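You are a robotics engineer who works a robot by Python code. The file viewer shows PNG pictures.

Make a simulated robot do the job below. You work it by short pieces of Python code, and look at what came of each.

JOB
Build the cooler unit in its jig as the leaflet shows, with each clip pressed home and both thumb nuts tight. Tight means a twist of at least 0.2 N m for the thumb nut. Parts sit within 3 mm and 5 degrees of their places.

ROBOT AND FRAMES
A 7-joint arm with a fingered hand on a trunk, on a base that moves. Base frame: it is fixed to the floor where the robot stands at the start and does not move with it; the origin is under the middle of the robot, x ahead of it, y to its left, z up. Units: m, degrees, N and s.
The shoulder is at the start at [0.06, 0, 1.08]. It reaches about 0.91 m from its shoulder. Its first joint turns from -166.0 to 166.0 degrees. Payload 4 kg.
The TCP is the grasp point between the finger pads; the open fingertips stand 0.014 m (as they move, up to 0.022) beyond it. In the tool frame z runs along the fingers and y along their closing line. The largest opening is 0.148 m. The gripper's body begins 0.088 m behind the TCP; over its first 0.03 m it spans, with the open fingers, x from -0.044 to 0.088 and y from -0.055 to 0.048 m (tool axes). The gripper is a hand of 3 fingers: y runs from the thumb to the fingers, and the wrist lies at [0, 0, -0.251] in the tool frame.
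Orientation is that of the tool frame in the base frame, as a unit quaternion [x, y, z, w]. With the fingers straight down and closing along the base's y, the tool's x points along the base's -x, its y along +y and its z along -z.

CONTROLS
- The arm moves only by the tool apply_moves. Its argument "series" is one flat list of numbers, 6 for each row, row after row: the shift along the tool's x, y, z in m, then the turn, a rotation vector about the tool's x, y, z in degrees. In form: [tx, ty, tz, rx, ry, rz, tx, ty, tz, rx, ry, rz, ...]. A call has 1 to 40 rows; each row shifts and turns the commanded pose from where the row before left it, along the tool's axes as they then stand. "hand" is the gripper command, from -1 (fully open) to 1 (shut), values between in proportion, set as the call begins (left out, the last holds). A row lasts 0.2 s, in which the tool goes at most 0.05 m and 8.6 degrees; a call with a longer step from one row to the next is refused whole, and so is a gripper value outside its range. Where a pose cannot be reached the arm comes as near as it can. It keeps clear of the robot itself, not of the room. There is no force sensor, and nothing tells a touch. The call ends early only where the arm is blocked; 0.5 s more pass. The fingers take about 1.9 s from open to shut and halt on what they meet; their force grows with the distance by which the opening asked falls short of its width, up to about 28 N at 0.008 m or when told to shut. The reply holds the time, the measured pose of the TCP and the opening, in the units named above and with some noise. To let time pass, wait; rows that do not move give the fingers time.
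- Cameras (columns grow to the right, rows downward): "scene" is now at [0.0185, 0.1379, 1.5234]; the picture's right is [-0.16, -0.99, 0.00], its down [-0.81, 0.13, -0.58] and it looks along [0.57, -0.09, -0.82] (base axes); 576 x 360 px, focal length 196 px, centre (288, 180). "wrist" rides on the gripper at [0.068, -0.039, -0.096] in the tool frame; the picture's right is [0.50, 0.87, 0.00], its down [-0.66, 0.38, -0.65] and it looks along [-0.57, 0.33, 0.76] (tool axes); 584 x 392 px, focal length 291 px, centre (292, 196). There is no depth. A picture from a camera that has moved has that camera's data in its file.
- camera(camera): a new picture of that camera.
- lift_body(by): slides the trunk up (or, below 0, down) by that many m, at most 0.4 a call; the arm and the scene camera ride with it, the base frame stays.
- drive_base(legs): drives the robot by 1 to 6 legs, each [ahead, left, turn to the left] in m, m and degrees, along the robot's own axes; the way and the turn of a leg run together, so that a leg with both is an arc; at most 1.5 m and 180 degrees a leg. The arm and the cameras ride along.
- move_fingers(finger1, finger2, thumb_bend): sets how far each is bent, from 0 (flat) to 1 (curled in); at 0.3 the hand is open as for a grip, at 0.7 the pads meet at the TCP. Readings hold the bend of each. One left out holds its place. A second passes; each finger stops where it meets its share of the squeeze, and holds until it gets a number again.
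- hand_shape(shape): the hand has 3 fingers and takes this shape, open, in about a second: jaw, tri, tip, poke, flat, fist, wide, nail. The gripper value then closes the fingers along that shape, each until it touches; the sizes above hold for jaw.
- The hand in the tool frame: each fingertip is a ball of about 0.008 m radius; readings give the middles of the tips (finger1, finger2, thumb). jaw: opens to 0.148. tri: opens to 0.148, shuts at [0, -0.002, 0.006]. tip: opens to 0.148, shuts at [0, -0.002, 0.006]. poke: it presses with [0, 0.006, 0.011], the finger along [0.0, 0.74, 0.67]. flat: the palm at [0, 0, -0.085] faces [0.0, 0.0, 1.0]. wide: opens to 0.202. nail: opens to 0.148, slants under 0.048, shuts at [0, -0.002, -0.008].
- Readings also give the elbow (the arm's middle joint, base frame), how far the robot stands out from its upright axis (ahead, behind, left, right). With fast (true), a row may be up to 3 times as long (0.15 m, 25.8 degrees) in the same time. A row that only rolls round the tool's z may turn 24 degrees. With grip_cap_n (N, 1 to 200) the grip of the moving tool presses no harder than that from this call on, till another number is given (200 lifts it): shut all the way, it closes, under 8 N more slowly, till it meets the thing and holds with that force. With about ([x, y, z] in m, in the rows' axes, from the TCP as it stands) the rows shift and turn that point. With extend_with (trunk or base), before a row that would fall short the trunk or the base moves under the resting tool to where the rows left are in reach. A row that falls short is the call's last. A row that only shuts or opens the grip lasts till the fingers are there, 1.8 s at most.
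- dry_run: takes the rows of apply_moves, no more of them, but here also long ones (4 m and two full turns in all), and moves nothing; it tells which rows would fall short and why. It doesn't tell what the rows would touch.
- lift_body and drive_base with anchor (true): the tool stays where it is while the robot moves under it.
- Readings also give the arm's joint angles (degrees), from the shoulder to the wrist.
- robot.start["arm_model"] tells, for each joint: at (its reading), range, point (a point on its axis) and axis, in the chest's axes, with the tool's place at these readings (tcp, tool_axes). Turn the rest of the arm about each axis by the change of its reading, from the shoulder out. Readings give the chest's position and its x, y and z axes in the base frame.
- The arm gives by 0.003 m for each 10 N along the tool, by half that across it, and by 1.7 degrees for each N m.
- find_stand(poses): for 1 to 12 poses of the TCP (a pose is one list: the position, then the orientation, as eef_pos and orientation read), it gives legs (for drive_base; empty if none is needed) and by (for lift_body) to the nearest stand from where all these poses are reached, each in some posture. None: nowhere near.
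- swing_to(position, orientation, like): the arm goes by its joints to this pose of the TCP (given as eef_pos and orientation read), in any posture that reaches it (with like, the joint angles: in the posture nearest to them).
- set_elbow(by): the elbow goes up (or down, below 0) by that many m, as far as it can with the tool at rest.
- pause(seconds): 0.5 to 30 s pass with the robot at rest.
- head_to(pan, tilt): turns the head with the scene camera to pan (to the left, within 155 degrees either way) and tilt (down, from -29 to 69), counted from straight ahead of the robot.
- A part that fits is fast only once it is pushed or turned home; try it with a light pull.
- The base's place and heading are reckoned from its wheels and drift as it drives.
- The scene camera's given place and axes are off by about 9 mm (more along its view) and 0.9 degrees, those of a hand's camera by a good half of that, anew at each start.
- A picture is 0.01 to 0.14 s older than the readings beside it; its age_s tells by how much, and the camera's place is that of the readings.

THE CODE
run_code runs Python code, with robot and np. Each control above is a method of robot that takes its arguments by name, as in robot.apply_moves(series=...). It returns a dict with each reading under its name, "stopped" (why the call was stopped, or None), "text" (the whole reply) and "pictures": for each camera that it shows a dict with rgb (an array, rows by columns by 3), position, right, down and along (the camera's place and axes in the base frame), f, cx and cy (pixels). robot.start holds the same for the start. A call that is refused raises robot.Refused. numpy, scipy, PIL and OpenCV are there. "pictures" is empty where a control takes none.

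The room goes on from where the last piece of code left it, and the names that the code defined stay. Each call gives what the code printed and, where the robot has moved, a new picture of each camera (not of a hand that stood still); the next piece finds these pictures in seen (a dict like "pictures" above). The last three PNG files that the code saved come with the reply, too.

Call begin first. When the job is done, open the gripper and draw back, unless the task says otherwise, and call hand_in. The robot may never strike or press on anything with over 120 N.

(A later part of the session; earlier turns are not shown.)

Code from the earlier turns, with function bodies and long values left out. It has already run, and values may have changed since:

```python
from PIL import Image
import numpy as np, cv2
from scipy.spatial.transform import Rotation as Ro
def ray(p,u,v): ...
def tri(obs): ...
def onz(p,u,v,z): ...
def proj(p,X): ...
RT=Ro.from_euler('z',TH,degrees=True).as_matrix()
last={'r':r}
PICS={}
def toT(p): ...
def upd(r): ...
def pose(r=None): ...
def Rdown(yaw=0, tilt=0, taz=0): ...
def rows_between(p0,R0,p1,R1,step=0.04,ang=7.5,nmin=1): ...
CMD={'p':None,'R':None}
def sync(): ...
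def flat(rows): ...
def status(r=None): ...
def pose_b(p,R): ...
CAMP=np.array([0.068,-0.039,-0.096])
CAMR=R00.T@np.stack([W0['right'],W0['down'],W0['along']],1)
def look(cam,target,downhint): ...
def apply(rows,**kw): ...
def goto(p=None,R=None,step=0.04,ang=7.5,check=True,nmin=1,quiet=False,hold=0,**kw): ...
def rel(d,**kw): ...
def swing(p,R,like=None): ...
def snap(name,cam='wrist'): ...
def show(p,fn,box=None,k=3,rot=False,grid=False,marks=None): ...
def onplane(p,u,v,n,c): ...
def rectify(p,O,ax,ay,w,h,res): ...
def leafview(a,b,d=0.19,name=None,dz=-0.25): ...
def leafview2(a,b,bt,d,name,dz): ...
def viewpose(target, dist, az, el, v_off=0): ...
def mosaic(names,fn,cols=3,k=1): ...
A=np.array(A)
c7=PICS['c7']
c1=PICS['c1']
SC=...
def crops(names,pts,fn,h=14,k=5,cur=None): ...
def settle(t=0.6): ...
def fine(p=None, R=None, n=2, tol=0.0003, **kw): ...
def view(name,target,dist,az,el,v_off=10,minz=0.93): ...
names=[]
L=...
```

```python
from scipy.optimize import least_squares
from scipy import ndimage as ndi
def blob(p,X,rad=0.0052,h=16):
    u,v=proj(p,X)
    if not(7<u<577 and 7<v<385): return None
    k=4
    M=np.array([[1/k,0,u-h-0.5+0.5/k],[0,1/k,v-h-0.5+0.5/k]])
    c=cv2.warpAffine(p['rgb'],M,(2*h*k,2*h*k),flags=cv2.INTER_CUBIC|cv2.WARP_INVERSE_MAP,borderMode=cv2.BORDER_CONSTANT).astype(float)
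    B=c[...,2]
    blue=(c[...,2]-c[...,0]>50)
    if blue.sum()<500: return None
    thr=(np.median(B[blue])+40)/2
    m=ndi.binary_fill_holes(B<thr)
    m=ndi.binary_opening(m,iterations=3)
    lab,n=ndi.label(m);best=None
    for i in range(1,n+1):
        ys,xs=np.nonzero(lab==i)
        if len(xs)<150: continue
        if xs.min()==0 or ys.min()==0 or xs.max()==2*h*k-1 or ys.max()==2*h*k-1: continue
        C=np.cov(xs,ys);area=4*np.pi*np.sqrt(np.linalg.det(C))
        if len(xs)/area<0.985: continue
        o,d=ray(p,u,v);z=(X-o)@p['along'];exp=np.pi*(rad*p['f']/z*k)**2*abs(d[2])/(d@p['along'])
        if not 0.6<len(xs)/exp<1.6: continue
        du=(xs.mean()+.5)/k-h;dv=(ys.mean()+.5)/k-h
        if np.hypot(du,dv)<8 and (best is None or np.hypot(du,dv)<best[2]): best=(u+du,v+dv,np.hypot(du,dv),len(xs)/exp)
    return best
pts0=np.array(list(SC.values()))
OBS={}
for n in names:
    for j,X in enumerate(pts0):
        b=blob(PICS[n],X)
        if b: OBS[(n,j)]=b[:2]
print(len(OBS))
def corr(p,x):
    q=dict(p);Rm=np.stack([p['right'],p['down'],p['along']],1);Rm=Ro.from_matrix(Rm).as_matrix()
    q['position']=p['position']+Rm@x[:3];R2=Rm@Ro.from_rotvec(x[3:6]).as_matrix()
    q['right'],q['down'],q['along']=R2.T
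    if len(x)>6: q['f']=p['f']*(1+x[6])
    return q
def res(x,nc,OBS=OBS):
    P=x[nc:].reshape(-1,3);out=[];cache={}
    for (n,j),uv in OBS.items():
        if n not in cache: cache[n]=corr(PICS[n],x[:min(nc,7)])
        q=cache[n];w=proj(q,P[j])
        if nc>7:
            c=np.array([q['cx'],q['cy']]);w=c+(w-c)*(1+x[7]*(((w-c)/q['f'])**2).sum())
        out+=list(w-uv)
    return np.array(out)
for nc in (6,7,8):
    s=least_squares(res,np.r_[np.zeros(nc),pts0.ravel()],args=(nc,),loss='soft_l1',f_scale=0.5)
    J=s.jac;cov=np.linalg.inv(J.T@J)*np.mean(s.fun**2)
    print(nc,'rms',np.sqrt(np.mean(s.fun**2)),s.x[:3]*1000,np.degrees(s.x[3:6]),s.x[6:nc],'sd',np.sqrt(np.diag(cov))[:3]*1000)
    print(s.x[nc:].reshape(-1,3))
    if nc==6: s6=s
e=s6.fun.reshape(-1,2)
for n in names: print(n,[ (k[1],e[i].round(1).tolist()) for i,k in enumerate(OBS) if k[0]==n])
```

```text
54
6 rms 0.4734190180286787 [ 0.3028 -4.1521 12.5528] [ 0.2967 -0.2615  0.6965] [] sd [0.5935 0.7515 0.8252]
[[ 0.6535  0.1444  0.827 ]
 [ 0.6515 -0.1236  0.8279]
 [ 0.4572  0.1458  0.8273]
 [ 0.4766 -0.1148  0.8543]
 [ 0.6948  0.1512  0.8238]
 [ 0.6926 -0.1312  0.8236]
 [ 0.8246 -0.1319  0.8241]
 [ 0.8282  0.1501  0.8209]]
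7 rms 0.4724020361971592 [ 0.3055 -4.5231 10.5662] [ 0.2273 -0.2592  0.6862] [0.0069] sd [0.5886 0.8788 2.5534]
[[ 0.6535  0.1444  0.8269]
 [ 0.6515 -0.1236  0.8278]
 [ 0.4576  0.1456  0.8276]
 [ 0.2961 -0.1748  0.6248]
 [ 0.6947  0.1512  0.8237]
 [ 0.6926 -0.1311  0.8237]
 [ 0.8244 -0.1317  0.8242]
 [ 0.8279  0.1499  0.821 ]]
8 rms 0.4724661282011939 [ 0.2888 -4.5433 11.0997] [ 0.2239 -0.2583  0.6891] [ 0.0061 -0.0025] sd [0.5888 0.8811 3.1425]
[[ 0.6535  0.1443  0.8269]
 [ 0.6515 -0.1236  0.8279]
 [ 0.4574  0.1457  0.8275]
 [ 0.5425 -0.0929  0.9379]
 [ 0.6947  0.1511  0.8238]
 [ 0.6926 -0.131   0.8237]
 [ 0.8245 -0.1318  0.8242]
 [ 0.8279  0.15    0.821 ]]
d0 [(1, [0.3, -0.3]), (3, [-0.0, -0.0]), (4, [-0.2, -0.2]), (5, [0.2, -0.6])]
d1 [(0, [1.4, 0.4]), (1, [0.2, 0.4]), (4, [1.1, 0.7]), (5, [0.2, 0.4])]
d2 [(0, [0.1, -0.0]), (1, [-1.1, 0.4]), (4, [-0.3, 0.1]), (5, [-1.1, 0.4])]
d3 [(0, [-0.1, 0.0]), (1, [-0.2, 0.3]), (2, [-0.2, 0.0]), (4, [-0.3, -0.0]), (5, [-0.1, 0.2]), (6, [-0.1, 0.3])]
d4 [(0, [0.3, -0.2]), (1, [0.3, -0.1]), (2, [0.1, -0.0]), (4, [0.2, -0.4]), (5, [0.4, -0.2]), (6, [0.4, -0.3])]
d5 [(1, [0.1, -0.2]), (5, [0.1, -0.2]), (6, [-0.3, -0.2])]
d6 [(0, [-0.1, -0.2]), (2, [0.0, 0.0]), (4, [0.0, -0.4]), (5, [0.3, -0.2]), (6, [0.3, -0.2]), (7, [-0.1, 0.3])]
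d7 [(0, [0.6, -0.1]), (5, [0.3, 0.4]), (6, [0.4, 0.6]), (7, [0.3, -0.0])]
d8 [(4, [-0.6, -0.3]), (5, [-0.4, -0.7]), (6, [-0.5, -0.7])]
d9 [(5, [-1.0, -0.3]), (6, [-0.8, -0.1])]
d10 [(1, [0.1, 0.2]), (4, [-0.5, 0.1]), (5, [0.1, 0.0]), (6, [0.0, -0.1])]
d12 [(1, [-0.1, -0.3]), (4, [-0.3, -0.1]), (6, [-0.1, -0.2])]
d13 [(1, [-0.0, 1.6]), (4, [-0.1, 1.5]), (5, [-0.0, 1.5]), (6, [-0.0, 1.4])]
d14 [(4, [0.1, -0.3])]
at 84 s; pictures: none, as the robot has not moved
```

```python
for n in names:
    p=PICS[n];t,R=p['tool'];Rm=np.stack([p['right'],p['down'],p['along']],1)
    print(n,(R.T@(p['position']-t)*1000).round(2),np.degrees(Ro.from_matrix(CAMR.T@R.T@Rm).as_rotvec()).round(2),p['base'],p['age_s'],RT@p['position'])
r=robot.camera(camera='wrist');print({a:(b.tolist() if hasattr(b,'tolist') else b) for a,b in r['pictures']['wrist'].items() if a!='rgb'}); print(r['eef_pos'],r['orientation'])
```

```text
d0 [ 68.41 -38.86 -96.71] [ 0.11 -0.05 -0.04] [0.1084, 0.0307, 16.0] 0.038 [0.6701 0.1452 1.1302]
d1 [ 68.56 -39.49 -97.35] [ 0.11 -0.08 -0.01] [0.1084, 0.0307, 16.0] 0.04 [0.7558 0.2167 1.1288]
d2 [ 68.99 -38.16 -96.26] [ 0.19 -0.02 -0.15] [0.1084, 0.0307, 16.0] 0.042 [0.6603 0.1874 1.1414]
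d3 [ 68.18 -38.31 -96.34] [ 0.16 -0.04 -0.06] [0.1084, 0.0307, 16.0] 0.028 [0.7101 0.3442 1.1273]
d4 [ 68.14 -38.06 -97.08] [ 0.06 -0.11 -0.04] [0.1084, 0.0307, 16.0] 0.047 [0.6534 0.2576 1.141 ]
d5 [ 68.18 -39.66 -96.93] [ 0.05 -0.08  0.02] [0.1084, 0.0307, 16.0] 0.05 [0.6534 0.265  1.064 ]
d6 [ 67.7  -37.41 -97.7 ] [ 0.14 -0.07 -0.04] [0.1084, 0.0307, 16.0] 0.052 [0.6196 0.2369 1.1714]
d7 [ 67.14 -39.61 -93.91] [ 0.1  -0.21 -0.11] [0.1084, 0.0307, 16.0] 0.021 [0.4702 0.2733 1.1113]
d8 [ 67.35 -38.96 -97.22] [ 0.08 -0.02 -0.03] [0.1084, 0.0307, 16.0] 0.024 [0.6081 0.1798 1.1427]
d9 [ 67.78 -39.52 -96.19] [-0.04 -0.08 -0.01] [0.1084, 0.0307, 16.0] 0.026 [0.4894 0.1405 1.0888]
d10 [ 67.75 -41.23 -97.72] [ 0.28 -0.11 -0.18] [0.1084, 0.0307, 16.0] 0.028 [0.5661 0.1604 1.1927]
d12 [ 68.32 -40.29 -96.25] [ 0.12 -0.08 -0.14] [0.1084, 0.0307, 16.0] 0.031 [0.5431 0.0164 1.1134]
d13 [ 69.12 -40.78 -95.24] [ 0.06 -0.15 -0.03] [0.1084, 0.0307, 16.0] 0.033 [0.6031 0.1523 1.1407]
d14 [ 67.92 -40.13 -96.08] [ 0.24 -0.12 -0.09] [0.1084, 0.0307, 16.0] 0.036 [0.6378 0.0814 1.1031]
{'position': [0.6378, 0.0814, 1.1031], 'right': [-0.9949, -0.1011, -0.0021], 'down': [-0.0842, 0.8178, 0.5693], 'along': [-0.0558, 0.5665, -0.8221], 'f': 290.9, 'cx': 292.0, 'cy': 196.0, 'age_s': 0.036}
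Traceback (most recent call last):
  File "code17", line 5, in <module>
    r=robot.camera(camera='wrist');print({a:(b.tolist() if hasattr(b,'tolist') else b) for a,b in r['pictures']['wrist'].items() if a!='rgb'}); print(r['eef_pos'],r['orientation'])
                                                                                                                                                      ~^^^^^^^^^^^
KeyError: 'eef_pos'
at 84 s; pictures: none, as the robot has not moved
```

```python
OBS2={k:v for k,v in OBS.items() if k[1]!=3}
def mix(p,wp,wr):
    t,R=p['tool'];Rm=Ro.from_matrix(np.stack([p['right'],p['down'],p['along']],1))
    Rt=Ro.from_matrix(R@CAMR);pt=t+R@CAMP
    q=dict(p);q['position']=p['position']*(1-wp)+wp*pt
    R2=(Rm*Ro.from_rotvec(wr*(Rm.inv()*Rt).as_rotvec())).as_matrix();q['right'],q['down'],q['along']=R2.T
    return q
def res2(x,wp,wr):
    P=x[6:].reshape(-1,3);out=[];cache={}
    for (n,j),uv in OBS2.items():
        if n not in cache: cache[n]=corr(mix(PICS[n],wp,wr),x[:6])
        out+=list(proj(cache[n],P[j])-uv)
    return np.array(out)
for wp,wr in [(0,0),(1,0),(0,1),(1,1),(0.5,0.5),(1,0.5)]:
    s=least_squares(res2,np.r_[np.zeros(6),pts0.ravel()],args=(wp,wr))
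    print(wp,wr,'rms',np.sqrt(np.mean(s.fun**2)).round(3),s.x[:3]*1000,np.degrees(s.x[3:6]),s.x[6:].reshape(-1,3)[:,2])
```

```text
0 0 rms 0.467 [ 0.0826 -3.8102 12.6429] [ 0.3233 -0.2352  0.714 ] [ 0.8275  0.8283  0.8274 -3.9745  0.824   0.824   0.8243  0.8212]
1 0 rms 0.445 [ 0.1898 -4.495  11.4273] [ 0.1683 -0.2589  0.5236] [ 0.8284  0.8285  0.8277 -9.3135  0.8242  0.8248  0.8256  0.8276]
0 1 rms 0.497 [ 0.0363 -3.0428 13.2009] [ 0.6086 -0.3212  0.6358] [0.8279 0.8279 0.8266 4.2084 0.8241 0.8232 0.8233 0.8216]
1 1 rms 0.485 [ 0.1431 -3.7383 11.9649] [ 0.4515 -0.3441  0.445 ] [ 0.8287  0.8281  0.827  13.2668  0.8242  0.824   0.8246  0.828 ]
0.5 0.5 rms 0.357 [ 0.0961 -3.784  12.3826] [ 0.3855 -0.2872  0.579 ] [ 0.8282  0.8282  0.8272 13.2987  0.8242  0.824   0.8245  0.8246]
1 0.5 rms 0.442 [ 0.165  -4.1184 11.7073] [ 0.3096 -0.3012  0.484 ] [  0.8286   0.8283   0.8274 -18.6402   0.8242   0.8244   0.8251   0.8278]
at 84 s; pictures: none, as the robot has not moved
```

```python
def res3(x):
    P=x[6:30].reshape(-1,3);D=x[30:].reshape(-1,6);out=[];cache={}
    for i,n in enumerate(names): cache[n]=corr(corr(mix(PICS[n],.5,.4),D[i]),x[:6])
    for (n,j),uv in OBS2.items(): out+=list((proj(cache[n],P[j])-uv)/0.12)
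    return np.r_[out,(D[:,:3]/0.0004).ravel(),(D[:,3:]/np.radians(0.05)).ravel(),(P[3]-pts0[3])]
s=least_squares(res3,np.r_[np.zeros(6),pts0.ravel(),np.zeros(6*len(names))],x_scale=0.001)
cov=np.linalg.inv(s.jac.T@s.jac)
print(np.sqrt(np.mean(s.fun[:2*len(OBS2)]**2))*.12,s.x[:3]*1000,np.degrees(s.x[3:6]),np.sqrt(np.diag(cov))[:3]*1000,np.degrees(np.sqrt(np.diag(cov))[3:6]))
SCW=s.x[6:30].reshape(-1,3);print(SCW);print(s.x[30:].reshape(-1,6)[:,:3].std(0)*1000)
XC=s.x[:6].copy()
def snap(name,cam='wrist'):
    r=robot.camera(camera=cam)
    p=toT(r['pictures'][cam]);p['tool']=pose();p['tips']=np.array(last['r']['fingertips']);p['base']=last['r']['robot x, y, heading'];p['cmd']=(CMD['p'].copy(),CMD['R'].copy())
    if cam=='wrist':
        raw=dict(p);p=corr(mix(p,.5,.4),XC);p['raw']=raw;p['cal']=True
    PICS[name]=p;return p
for n in list(PICS):
    if PICS[n]['f']>250 and 'cal' not in PICS[n]:
        raw=PICS[n];q=corr(mix(raw,.5,.4),XC);q['raw']=raw;q['cal']=True;PICS[n]=q
def toolcam(p=None):
    q={'position':CAMP.copy(),'right':CAMR[:,0],'down':CAMR[:,1],'along':CAMR[:,2],'f':290.9,'cx':292.,'cy':196.}
    q=corr(q,XC)
    if p is not None: q['rgb']=(PICS[p] if isinstance(p,str) else p)['rgb']
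    return q
print(toolcam())
goto([0.60,0,1.0],Rdown(-30))
def showtips(name,fn,box=(172,96,412,316),k=4):
    p=PICS[name];q=toolcam(p);x0,y0,x1,y1=box
    c=cv2.resize(np.ascontiguousarray(p['rgb'][y0:y1,x0:x1]),None,fx=k,fy=k,interpolation=cv2.INTER_CUBIC)
    for t in p['tips']:
        u,v=proj(q,t);rr=0.008*q['f']/((t-q['position'])@q['along'])
        cv2.circle(c,(int((u-x0)*k),int((v-y0)*k)),int(rr*k),(255,0,255),1)
    u,v=proj(q,[0,0,0]);cv2.circle(c,(int((u-x0)*k),int((v-y0)*k)),3,(255,255,0),-1)
    Image.fromarray(c).save(fn)
def grip(h,n=1,**kw):
    r=upd(robot.apply_moves(series=[0]*6*n,hand=float(h),**kw));return r
grip(0.6);settle();snap('g1');showtips('g1','a.png');print(last['r']['text'])
grip(1);settle();snap('g2');showtips('g2','b.png');print(last['r']['fingertips'],last['r']['grip_width'])
```

```text
0.026582885556900925 [ 0.0928 -4.2879 12.2449] [ 0.2882 -0.2974  0.6828] [0.2889 0.3623 0.867 ] [0.046  0.0526 0.0898]
[[ 0.6535  0.1448  0.8281]
 [ 0.6514 -0.123   0.8284]
 [ 0.4579  0.1462  0.8286]
 [ 0.4582 -0.1247  0.842 ]
 [ 0.6945  0.1515  0.8243]
 [ 0.6924 -0.1305  0.8243]
 [ 0.8244 -0.1314  0.8244]
 [ 0.8268  0.1506  0.8236]]
[0.2167 0.2328 0.3222]
{'position': array([ 0.0639, -0.0365, -0.0839]), 'right': array([ 0.4895,  0.872 , -0.0062]), 'down': array([-0.6635,  0.3678, -0.6515]), 'along': array([-0.5658,  0.323 ,  0.7586]), 'f': 290.9, 'cx': 292.0, 'cy': 196.0}
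t 87 p [0.6009 0.0001 1.0024] z-axis [ 0.001  0.002 -1.   ] yaw -29.9 grip 0.1480 bend [0.3, 0.3, 0.3] | err mm [0.9 0.1 2.4] deg [ 0.1 -0.   0.1]
t: 90.2
eef_pos: [0.5776, 0.1657, 1.0022]
orientation: [0.121, 0.993, 0.001, 0.0]
grip_width: 0.0306
shape: jaw
bend: [0.62, 0.62, 0.62]
fingertips: [[0.0196, 0.0116, 0.0062], [-0.019, 0.0111, 0.0049], [0.0003, -0.0228, 0.0052]]
joint angles: [28.2, 20.5, 34.5, 103.8, -13.1, 59.7, -48.7]
elbow: [0.3078, 0.0377, 1.3846]
trunk travel left (down, up): [-0.515, 0.075]
robot x, y, heading: [0.1084, 0.0307, 16.0]
stands out: [0.556, 0.345, 0.326, 0.301]
chest position: [0.1053, 0.03, 1.0803]
chest axes: [[0.9615, 0.2749, -0.0001], [-0.2749, 0.9615, -0.0001], [0.0, 0.0001, 1.0]]
head pan, tilt: [-9.5, 54.9]
[[0.0048, 0.0044, 0.005], [-0.0047, 0.0051, 0.0057], [-0.0004, -0.0043, 0.0054]] 0.0
at 93 s; pictures: scene, wrist, a.png, b.png
```

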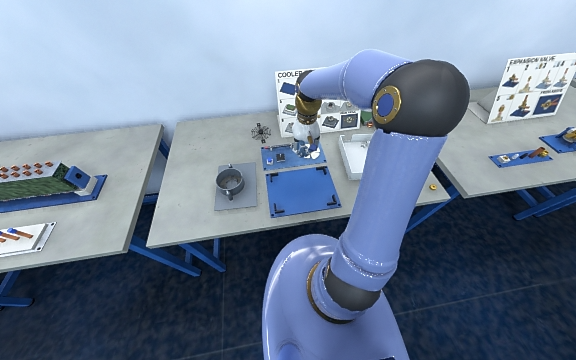

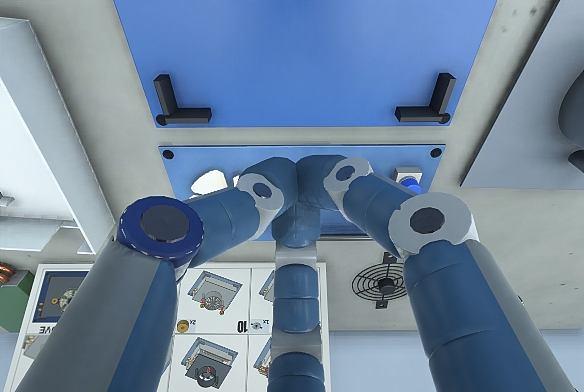

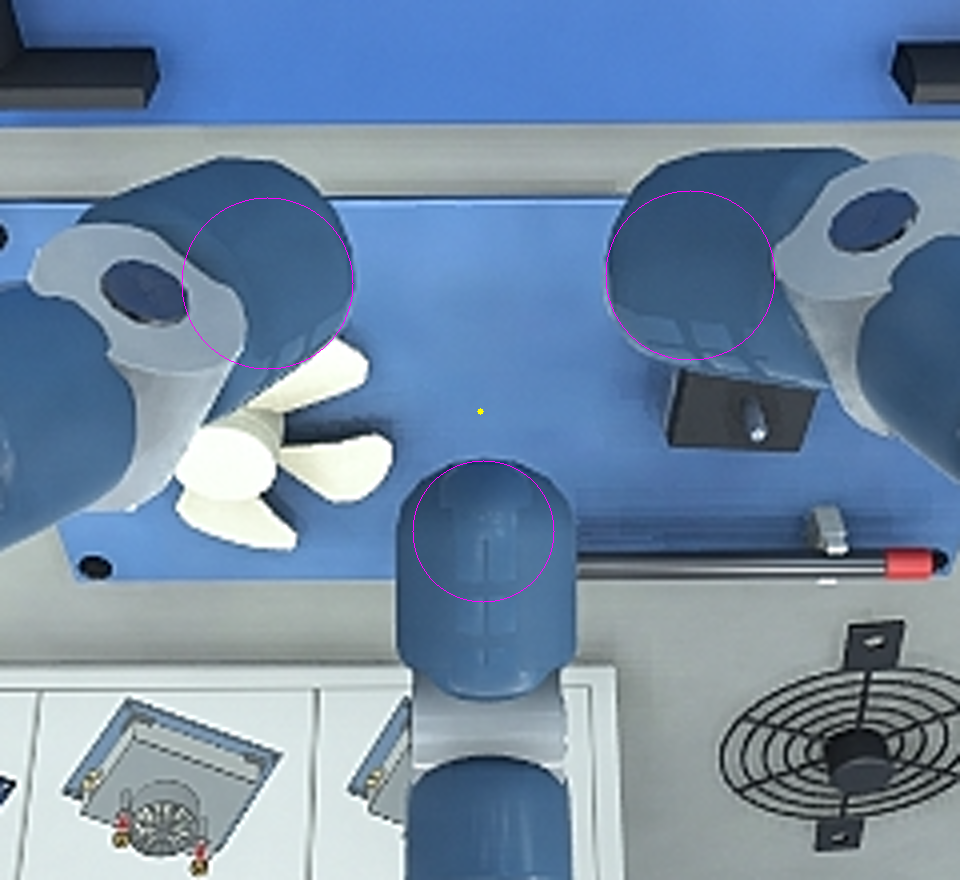

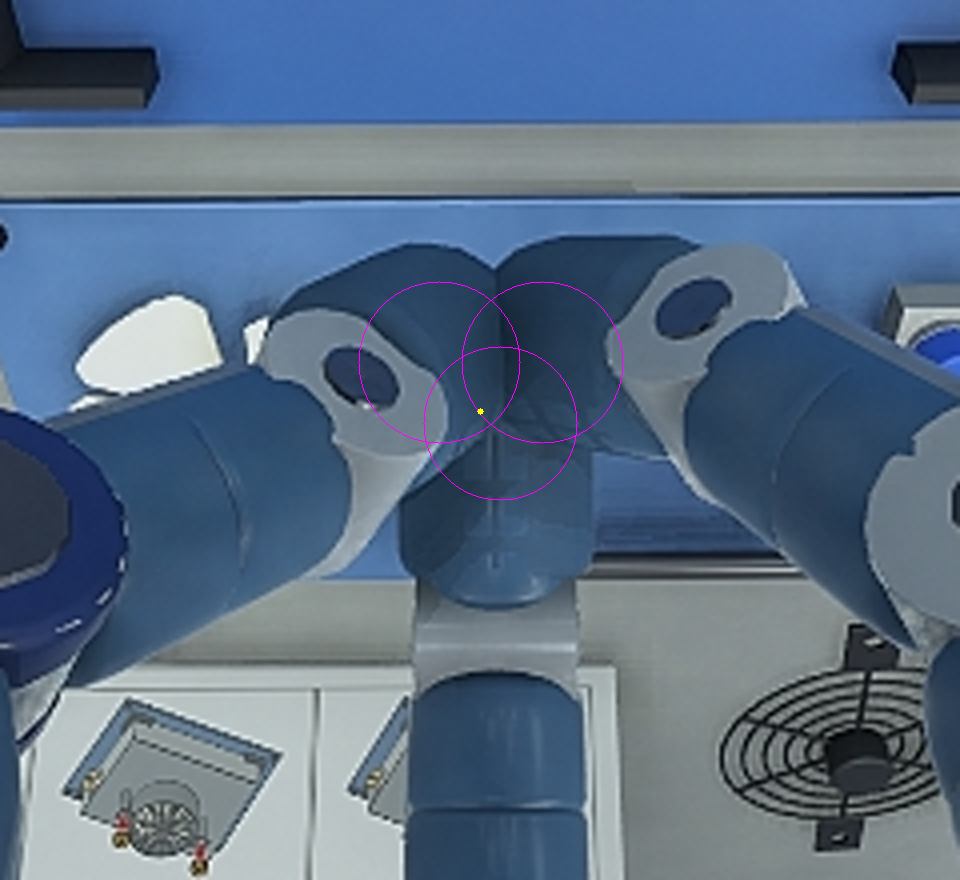

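```python
grip(-1)
# offset between my bookkeeping and the real commanded pose
CMD['p']=CMD['p']+np.array([0.0,-0.0005,0.002])
goto([0.66,-0.2,1.06],Rdown(-30),quiet=True)
for n,az,el,dist in [('t0',0,88,0.27),('t1',-90,62,0.27),('t2',-180,65,0.27),('t3',60,62,0.27)]:
    if n=='t3': goto([0.66,-0.28,1.05],Rdown(-100),quiet=True);goto([0.66,-0.28,1.05],Rdown(-20),quiet=True)
    view(n,[0.69,-0.29,0.83],dist,az,el,v_off=8,minz=0.91);status()
show('t0','a.png',box=(100,0,484,392),k=3,grid=20);show('t1','b.png',box=(80,0,504,300),k=3,grid=20);show('t3','c.png',box=(80,0,504,300),k=3,grid=20)
```

```text
NOT MOVED: would fall short: row 4, 5 (row 4: joint 6 at its end (1 is at the shoulder); short by 0.025 m and 6.0 degrees; no clear posture reaches the last pose from here; it does with the base 0.2 m ahead and 0.0 to the left; it does with the tool turned by [-5.0, -29.0, 8.0] degrees about the base axes; with extend_with the robot looks for a place from which the rows are in reach)
fingertips at the last pose, as now bent (base frame): [[0.696, -0.028, 0.993], [0.817, -0.067, 0.93], [0.735, -0.164, 0.993]]
Traceback (most recent call last):
  File "code20", line 8, in <module>
    view(n,[0.69,-0.29,0.83],dist,az,el,v_off=8,minz=0.91);status()
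    ~~~~^^^^^^^^^^^^^^^^^^^^^^^^^^^^^^^^^^^^^^^^^^^^^^^^^^
  File "code15", line 17, in view
    goto(p,R,quiet=True);settle(0.8)
    ~~~~^^^^^^^^^^^^^^^^
  File "code6", line 16, in goto
    print('NOT MOVED:',t); raise RuntimeError('unreachable')
                           ^^^^^^^^^^^^^^^^^^^^^^^^^^^^^^^^^
RuntimeError: unreachable
at 96 s; pictures: scene, wrist
```

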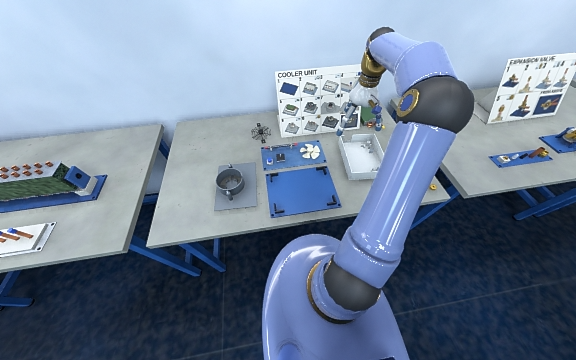

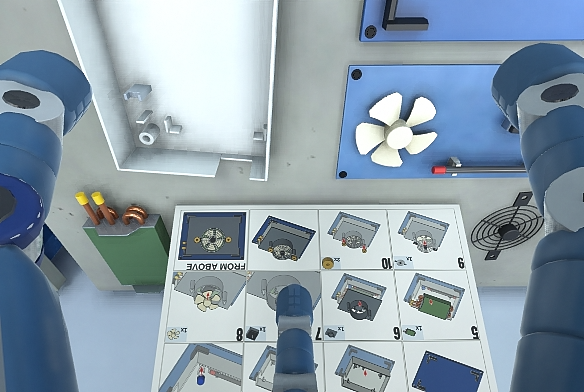

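```python
goto([0.62,-0.28,1.05],Rdown(-20),quiet=True)
for n,az,el,dist in [('t3',70,60,0.27),('t0',0,65,0.28),('t1',-90,62,0.27),('t2',-180,86,0.27)]:
    try: view(n,[0.69,-0.29,0.83],dist,az,el,v_off=8,minz=0.91);status()
    except Exception as e: print(n,e)
show('t2','a.png',box=(100,0,484,392),k=3,grid=20);show('t1','b.png',box=(80,0,504,300),k=3,grid=20);show('t3','c.png',box=(80,0,504,300),k=3,grid=20)
```

```text
t 100 p [ 0.6704 -0.3466  0.9632] z-axis [-0.013 -0.044 -0.999] yaw 39.8 grip 0.1470 bend [0.3, 0.3, 0.31] | err mm [ 1.1  1.5 -0.7] deg [ 0.3 -0.1 -0.2]
t 103 p [ 0.6377 -0.2899  0.9778] z-axis [-0.141  0.004 -0.99 ] yaw -29.8 grip 0.1470 bend [0.3, 0.3, 0.31] | err mm [ 1.7  0.6 -0.1] deg [ 0.3  0.2 -0.1]
t 107 p [ 0.69   -0.232   0.9656] z-axis [-0.001  0.092 -0.996] yaw -119.9 grip 0.1470 bend [0.3, 0.3, 0.31] | err mm [ 0.5  1.1 -0.4] deg [ 0.4 -0.1  0. ]
t 110 p [ 0.6886 -0.2879  0.9777] z-axis [ 0.486  0.006 -0.874] yaw 153.3 grip 0.1470 bend [0.3, 0.3, 0.31] | err mm [1.9 1.7 0.3] deg [ 0.2 -0.1  0. ]
at 110 s; pictures: scene, wrist, a.png, b.png, c.png
```

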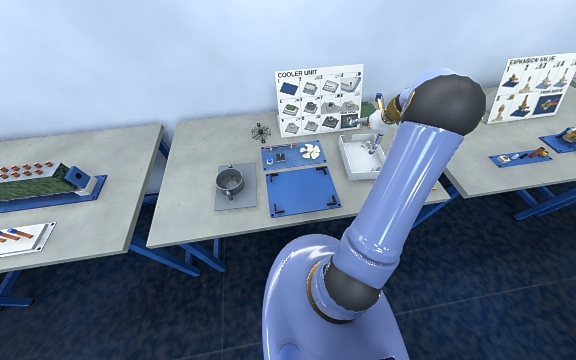

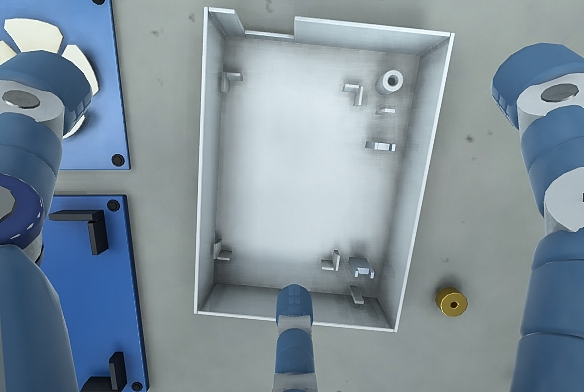

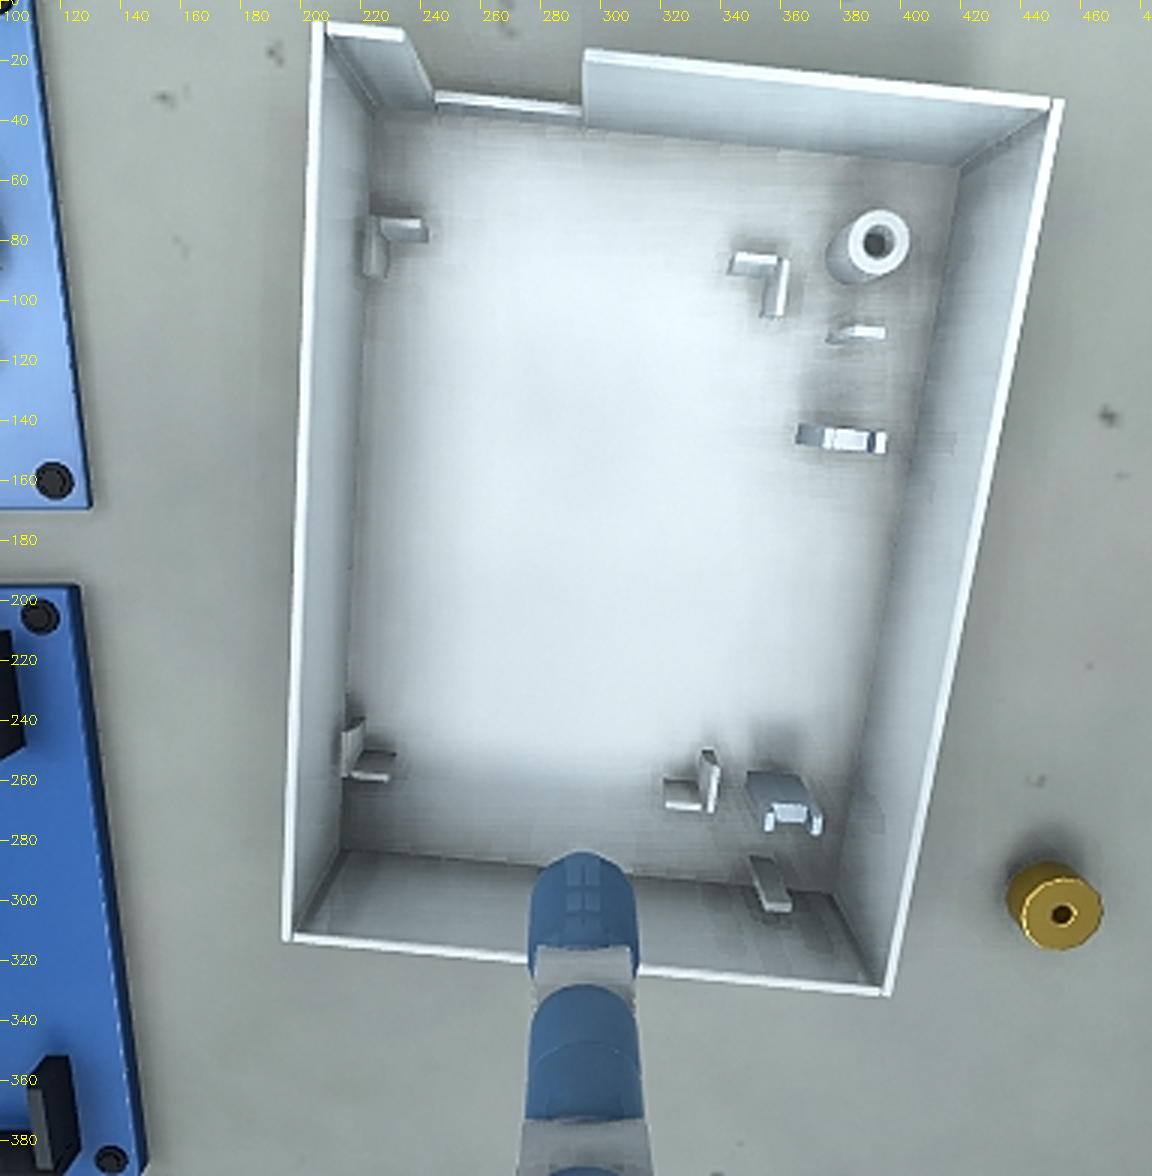

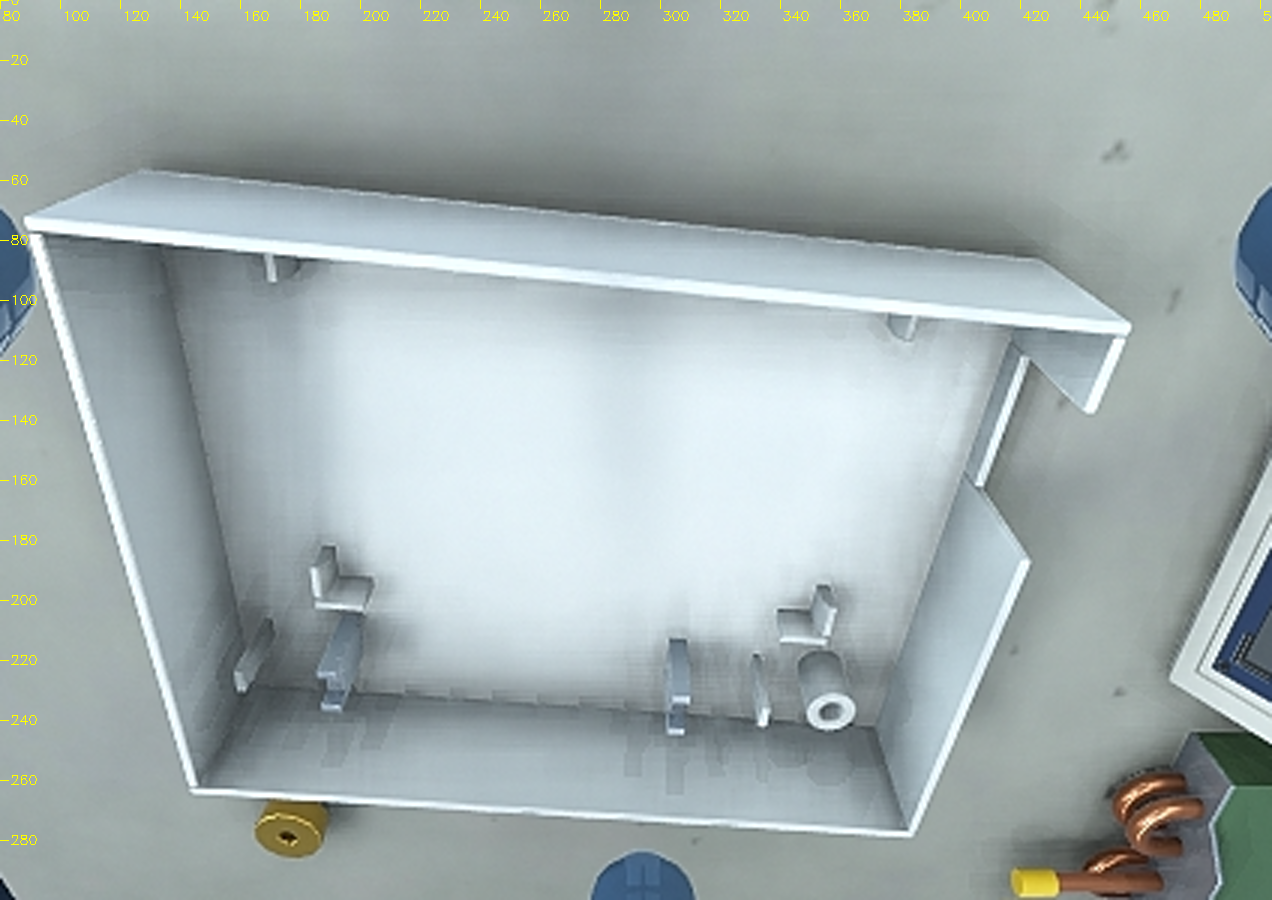

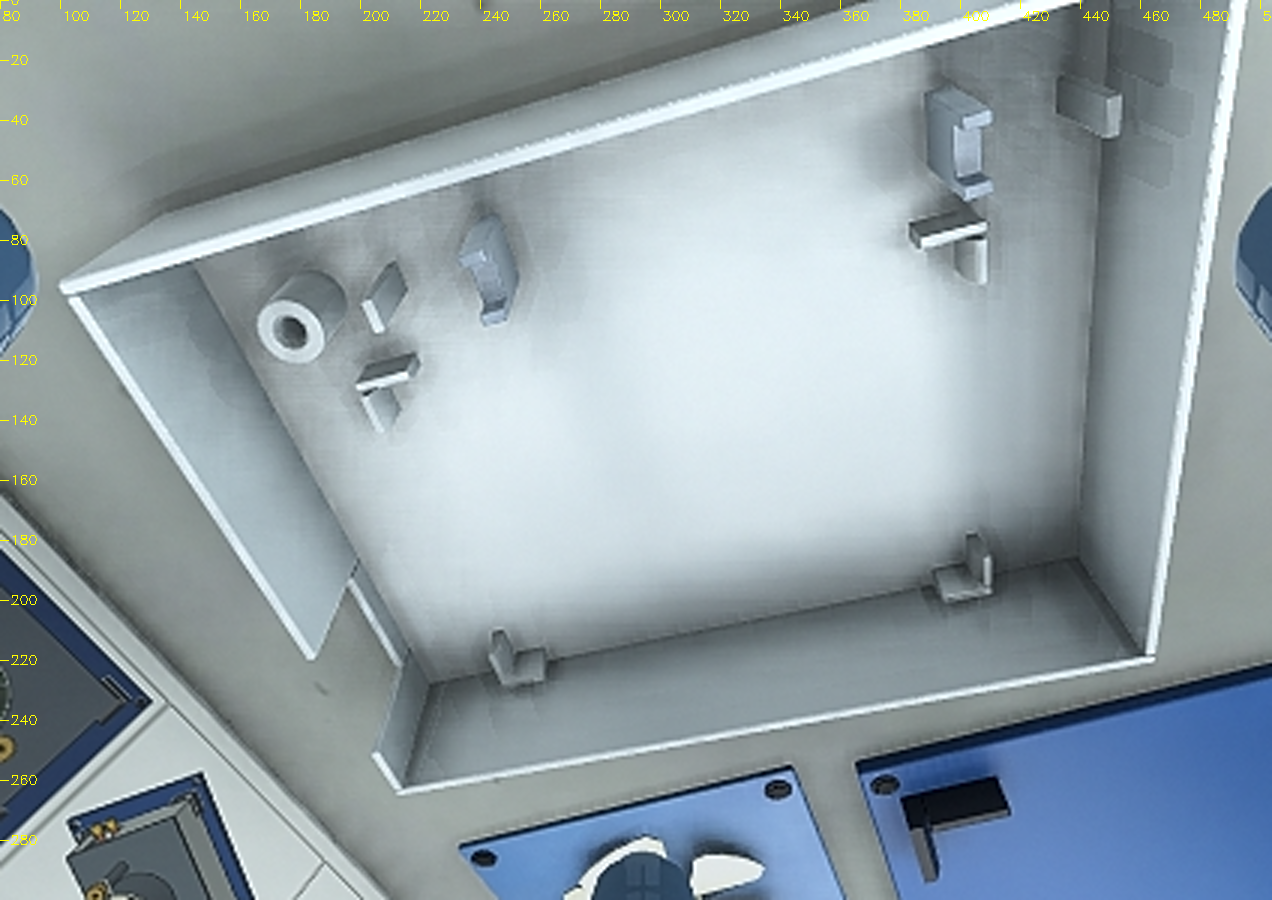

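```python
def Z(n,x,y,o=(0,0),k=3): return (PICS[n],o[0]+x/k,o[1]+y/k)
def T3(a,b,c):
    o=[]
    if a: o.append(Z('t2',*a,(100,0)))
    if b: o.append(Z('t1',*b,(80,0)))
    if c: o.append(Z('t3',*c,(80,0)))
    return tri(o)
F={'A':((312,20),(1132,325),(398,795)),'B':((1064,99),(913,836),(59,284)),'C':((890,996),(189,794),None),'D':((282,940),(22,218),(1155,661)),
'post':((877,243),(830,711),(290,331)),'c1i':((828,438),(680,700),(494,320)),'c1o':((880,442),(676,732),(473,260)),'c2i':((768,823),(326,677),(976,189)),'c2o':((817,826),(332,709),(976,118)),
'stopF':((870,332),(763,718),(373,315)),'stopN':((775,907),(240,683),(1113,114)),
'notchTopL':((403,34),(1090,412),(376,755)),'notchTopR':((586,54),(1026,561),(311,657)),'notchBotL':((436,96),(1024,358),(402,662)),'notchBotR':((582,110),(977,484),(352,582)),
'floorB':((960,168),(876,727),None),'floorD':((346,849),None,(1078,558)),
'brFR_y':((757,258),(829,622),(373,410)),'brFR_x':((784,288),(800,640),(384,380)),'brNR_y':((682,806),(314,584),(984,259)),'brNR_x':((712,788),(341,606),(950,239)),
'brFL_y':((403,221),None,(494,652)),'brNL_y':((368,777),None,(987,567)),'brNL_x':((345,750),None,(963,597))}
TP={}
for k,v in F.items():
    TP[k],e=T3(*v);print(k,TP[k],e)
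c=np.mean([TP[k] for k in 'ABCD'],0);ex=(TP['A']+TP['B']-TP['C']-TP['D'])/2;ey=(TP['A']+TP['D']-TP['B']-TP['C'])/2
print(c,np.linalg.norm(ex),np.linalg.norm(ey),np.degrees(np.arctan2(ex[1],ex[0])),np.degrees(np.arctan2(ey[1],ey[0])))
a=np.arctan2(ex[1],ex[0]);Rz=lambda d:Ro.from_euler('z',d,degrees=True).as_matrix()
# tray frame as it will lie in the jig: x to the back, y to the left, z from the table
TRAY0=(c*[1,1,0]+[0,0,0.82],np.degrees(a)+90)
for k in TP: print(k,((Rz(TRAY0[1]).T@(TP[k]-TRAY0[0]))*1000).round(1))
```

```text
A [ 0.7979 -0.2296  0.8705] [0.0006, 0.0003, 0.0004]
B [ 0.779  -0.3981  0.871 ] [0.0006, 0.0002, 0.0007]
C [ 0.5507 -0.3728  0.8718] [0.0009, 0.0009]
D [ 0.5691 -0.2047  0.8709] [0.0004, 0.0009, 0.0006]
post [ 0.7535 -0.3666  0.8449] [0.0005, 0.0004, 0.0002]
c1i [ 0.7035 -0.3538  0.8528] [0.0005, 0.0006, 0.0001]
c1o [ 0.7022 -0.3677  0.8527] [0.0006, 0.0004, 0.0003]
c2i [ 0.5945 -0.3421  0.8527] [0.0007, 0.0008, 0.001]
c2o [ 0.593  -0.356   0.8524] [0.0003, 0.0005, 0.0005]
stopF [ 0.7305 -0.3642  0.8503] [0.0006, 0.0004, 0.0002]
stopN [ 0.566  -0.3458  0.8504] [0.0009, 0.0009, 0.0009]
notchTopL [ 0.7943 -0.2496  0.871 ] [0.0006, 0.0002, 0.0006]
notchTopR [ 0.79   -0.2907  0.8704] [0.0006, 0.0003, 0.0005]
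notchBotL [ 0.794  -0.2511  0.8315] [0.0012, 0.0007, 0.0011]
notchBotR [ 0.7893 -0.2889  0.8334] [0.0012, 0.0004, 0.0008]
floorB [ 0.777  -0.3948  0.8243] [0.0001, 0.0001]
floorD [ 0.5733 -0.2108  0.8272] [0.0001, 0.0001]
brFR_y [ 0.7516 -0.3375  0.8342] [0.0008, 0.0005, 0.0006]
brFR_x [ 0.7433 -0.3445  0.8351] [0.0009, 0.0007, 0.0002]
brNR_y [ 0.5908 -0.3192  0.8352] [0.0008, 0.0009, 0.0005]
brNR_x [ 0.5977 -0.3276  0.8362] [0.0001, 0.0008, 0.0007]
brFL_y [ 0.7653 -0.2385  0.8237] [0.0002, 0.0002]
brNL_y [ 0.6009 -0.221   0.8317] [0.0007, 0.0007]
brNL_x [ 0.6107 -0.2151  0.8352] [0.0001, 0.0001]
[ 0.6742 -0.3013  0.871 ] 0.22989364034633342 0.16929079145006556 -6.272491720455255 83.67290058984761
A [  84.7 -115.1   50.5]
B [ -84.7 -114.7   51. ]
C [-84.5 114.9  51.8]
D [ 84.5 115.   50.9]
post [-56.2 -85.9  24.9]
c1i [-48.9 -34.9  32.8]
c1o [-62.9 -35.1  32.7]
c2i [-49.2  74.8  32.7]
c2o [-63.3  74.7  32.4]
stopF [-56.4 -62.8  30.3]
stopN [-56.1 102.7  30.4]
notchTopL [  64.5 -113.7   51. ]
notchTopR [  23.2 -114.    50.4]
notchBotL [  62.9 -113.6   11.5]
notchBotR [  24.9 -113.1   13.4]
floorB [ -81.7 -112.4    4.3]
floorD [ 78.9 110.2   7.2]
brFR_y [-27.5 -80.9  14.2]
brFR_x [-35.4 -73.5  15.1]
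brNR_y [-26.9  80.9  15.2]
brNR_x [-34.5  73.2  16.2]
brFL_y [ 72.4 -83.7   3.7]
brNL_y [71.8 81.6 11.7]
brNL_x [78.7 72.5 15.2]
at 110 s; pictures: none, as the robot has not moved
```

```python
goto([0.62,-0.28,1.05],Rdown(-130),quiet=True)
goto([0.62,-0.30,1.05],Rdown(-50),quiet=True)
for n,az,el,dist in [('k0',-15,45,0.30),('k1',-50,42,0.28)]:
    try: view(n,[0.95,-0.45,0.84],dist,az,el,v_off=0,minz=0.90);status()
    except Exception as e: print(n,e)
show('k0','a.png',box=(150,80,450,300),k=4,grid=20);show('k1','b.png',box=(150,80,450,300),k=4,grid=20)
```

```text
NOT MOVED: would fall short: row 4, 5, 6, 7 (row 4: the arm is stretched; short by 0.033 m and 1.0 degrees; no clear posture reaches the last pose from here; it does with the base 0.141 m ahead and -0.141 to the left; with extend_with the robot looks for a place from which the rows are in reach)
fingertips at the last pose, as now bent (base frame): [[0.869, -0.102, 0.953], [0.993, -0.171, 0.962], [0.871, -0.244, 0.953]]
k0 unreachable
NOT MOVED: would fall short: row 4, 5, 6, 7, 8 (row 4: the arm is stretched; short by 0.011 m and 1.0 degrees; no clear posture reaches the last pose from here; it does with the base 0.2 m ahead and 0.0 to the left; with extend_with the robot looks for a place from which the rows are in reach)
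fingertips at the last pose, as now bent (base frame): [[0.946, -0.023, 0.931], [1.007, -0.15, 0.946], [0.867, -0.141, 0.931]]
k1 unreachable
Traceback (most recent call last):
  File "code23", line 7, in <module>
    show('k0','a.png',box=(150,80,450,300),k=4,grid=20);show('k1','b.png',box=(150,80,450,300),k=4,grid=20)
    ~~~~^^^^^^^^^^^^^^^^^^^^^^^^^^^^^^^^^^^^^^^^^^^^^^^
  File "code6", line 33, in show
    if isinstance(p,str): p=PICS[p]
                            ~~~~^^^
KeyError: 'k0'
at 116 s; pictures: scene, wrist
```

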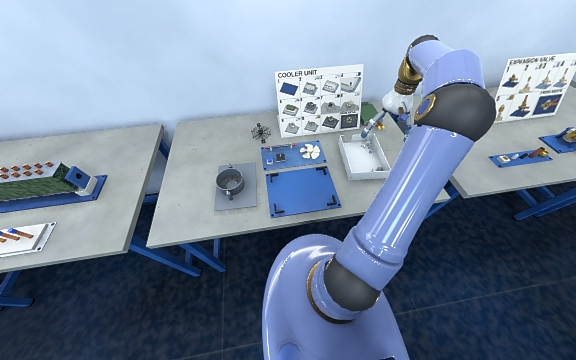

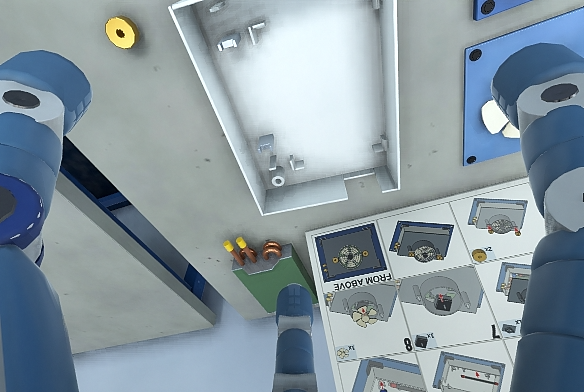

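```python
goto([0.55,0.0,1.08],Rdown(-50),quiet=True)
def rz(r=None):
    t=np.array((r or last['r'])['fingertips']);return 'r %s z %s'%((np.hypot(t[:,0],t[:,1])*1000).round(1),(t[:,2]*1000).round(1))
def shape(s): return upd(robot.hand_shape(shape=s))
ns=[]
for sh in ['wide','tri','tip','nail']:
    shape(sh);settle();print(sh,'open',rz(),last['r']['grip_width'],last['r']['bend'],last['r']['fingertips'])
    snap(sh+'o');ns.append(sh+'o')
    for h in (0,0.4,0.7):
        grip(h);settle(0.5);print('  ',h,rz(),last['r']['grip_width'],last['r']['bend'])
        if h in(0.4,0.7): snap(sh+str(h));ns.append(sh+str(h))
mosaic(ns,'a.png',cols=3,k=1)
```

```text
wide open r [109.5 111.3 108.3] z [-12.1 -11.8 -13.5] 0.2021 [0.04, 0.04, 0.0] [[0.0949, 0.0546, -0.0121], [-0.0964, 0.0556, -0.0118], [0.0009, -0.1083, -0.0135]]
   0 r [58.6 58.1 57.9] z [6.2 5.9 5.7] 0.0988 [0.43, 0.43, 0.44]
   0.4 r [38.1 38.  39.1] z [5.9 5.9 6.6] 0.0607 [0.54, 0.54, 0.54]
   0.7 r [22.7 22.9 23.3] z [6.6 5.7 5.3] 0.0297 [0.62, 0.62, 0.62]
tri open r [82.7 81.2 82.3] z [6.  6.3 5.8] 0.1471 [0.3, 0.3, 0.3] [[0.0715, 0.0415, 0.006], [-0.0705, 0.0402, 0.0063], [0.0002, -0.0823, 0.0058]]
   0 r [45.2 45.1 44.5] z [6.1 5.7 6.1] 0.0738 [0.5, 0.5, 0.5]
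   0.4 r [30.3 28.5 29.8] z [6.2 6.3 6.3] 0.0448 [0.58, 0.58, 0.58]
   0.7 r [19.3 18.5 18.8] z [6.2 5.9 5.8] 0.0213 [0.64, 0.64, 0.64]
tip open r [81.7 81.2 81.9] z [5.6 6.1 6.3] 0.1479 [0.3, 0.3, 0.3] [[0.0711, 0.0403, 0.0056], [-0.0703, 0.0407, 0.0061], [0.0006, -0.0819, 0.0063]]
   0 r [45.2 45.4 45.5] z [5.7 7.1 6.3] 0.0738 [0.5, 0.5, 0.5]
   0.4 r [29.1 30.  29.9] z [5.8 6.  6.6] 0.0438 [0.58, 0.58, 0.58]
   0.7 r [18.8 18.5 18.2] z [6.5 5.5 5.7] 0.0217 [0.64, 0.64, 0.64]
nail open r [82.1 81.7 81.6] z [5.6 5.9 6.7] 0.1478 [0.3, 0.3, 0.3] [[0.0713, 0.0408, 0.0056], [-0.0708, 0.0407, 0.0059], [-0.0002, -0.0816, 0.0067]]
   0 r [44.1 45.2 45. ] z [5.6 6.4 6. ] 0.0733 [0.5, 0.5, 0.5]
   0.4 r [29.5 30.4 30.5] z [-8.5 -7.7 -7.9] 0.0417 [0.62, 0.62, 0.51]
   0.7 r [18.2 18.4 19.6] z [-7.3 -8.1 -7.9] 0.0208 [0.7, 0.7, 0.57]
at 150 s; pictures: scene, wrist, a.png
```

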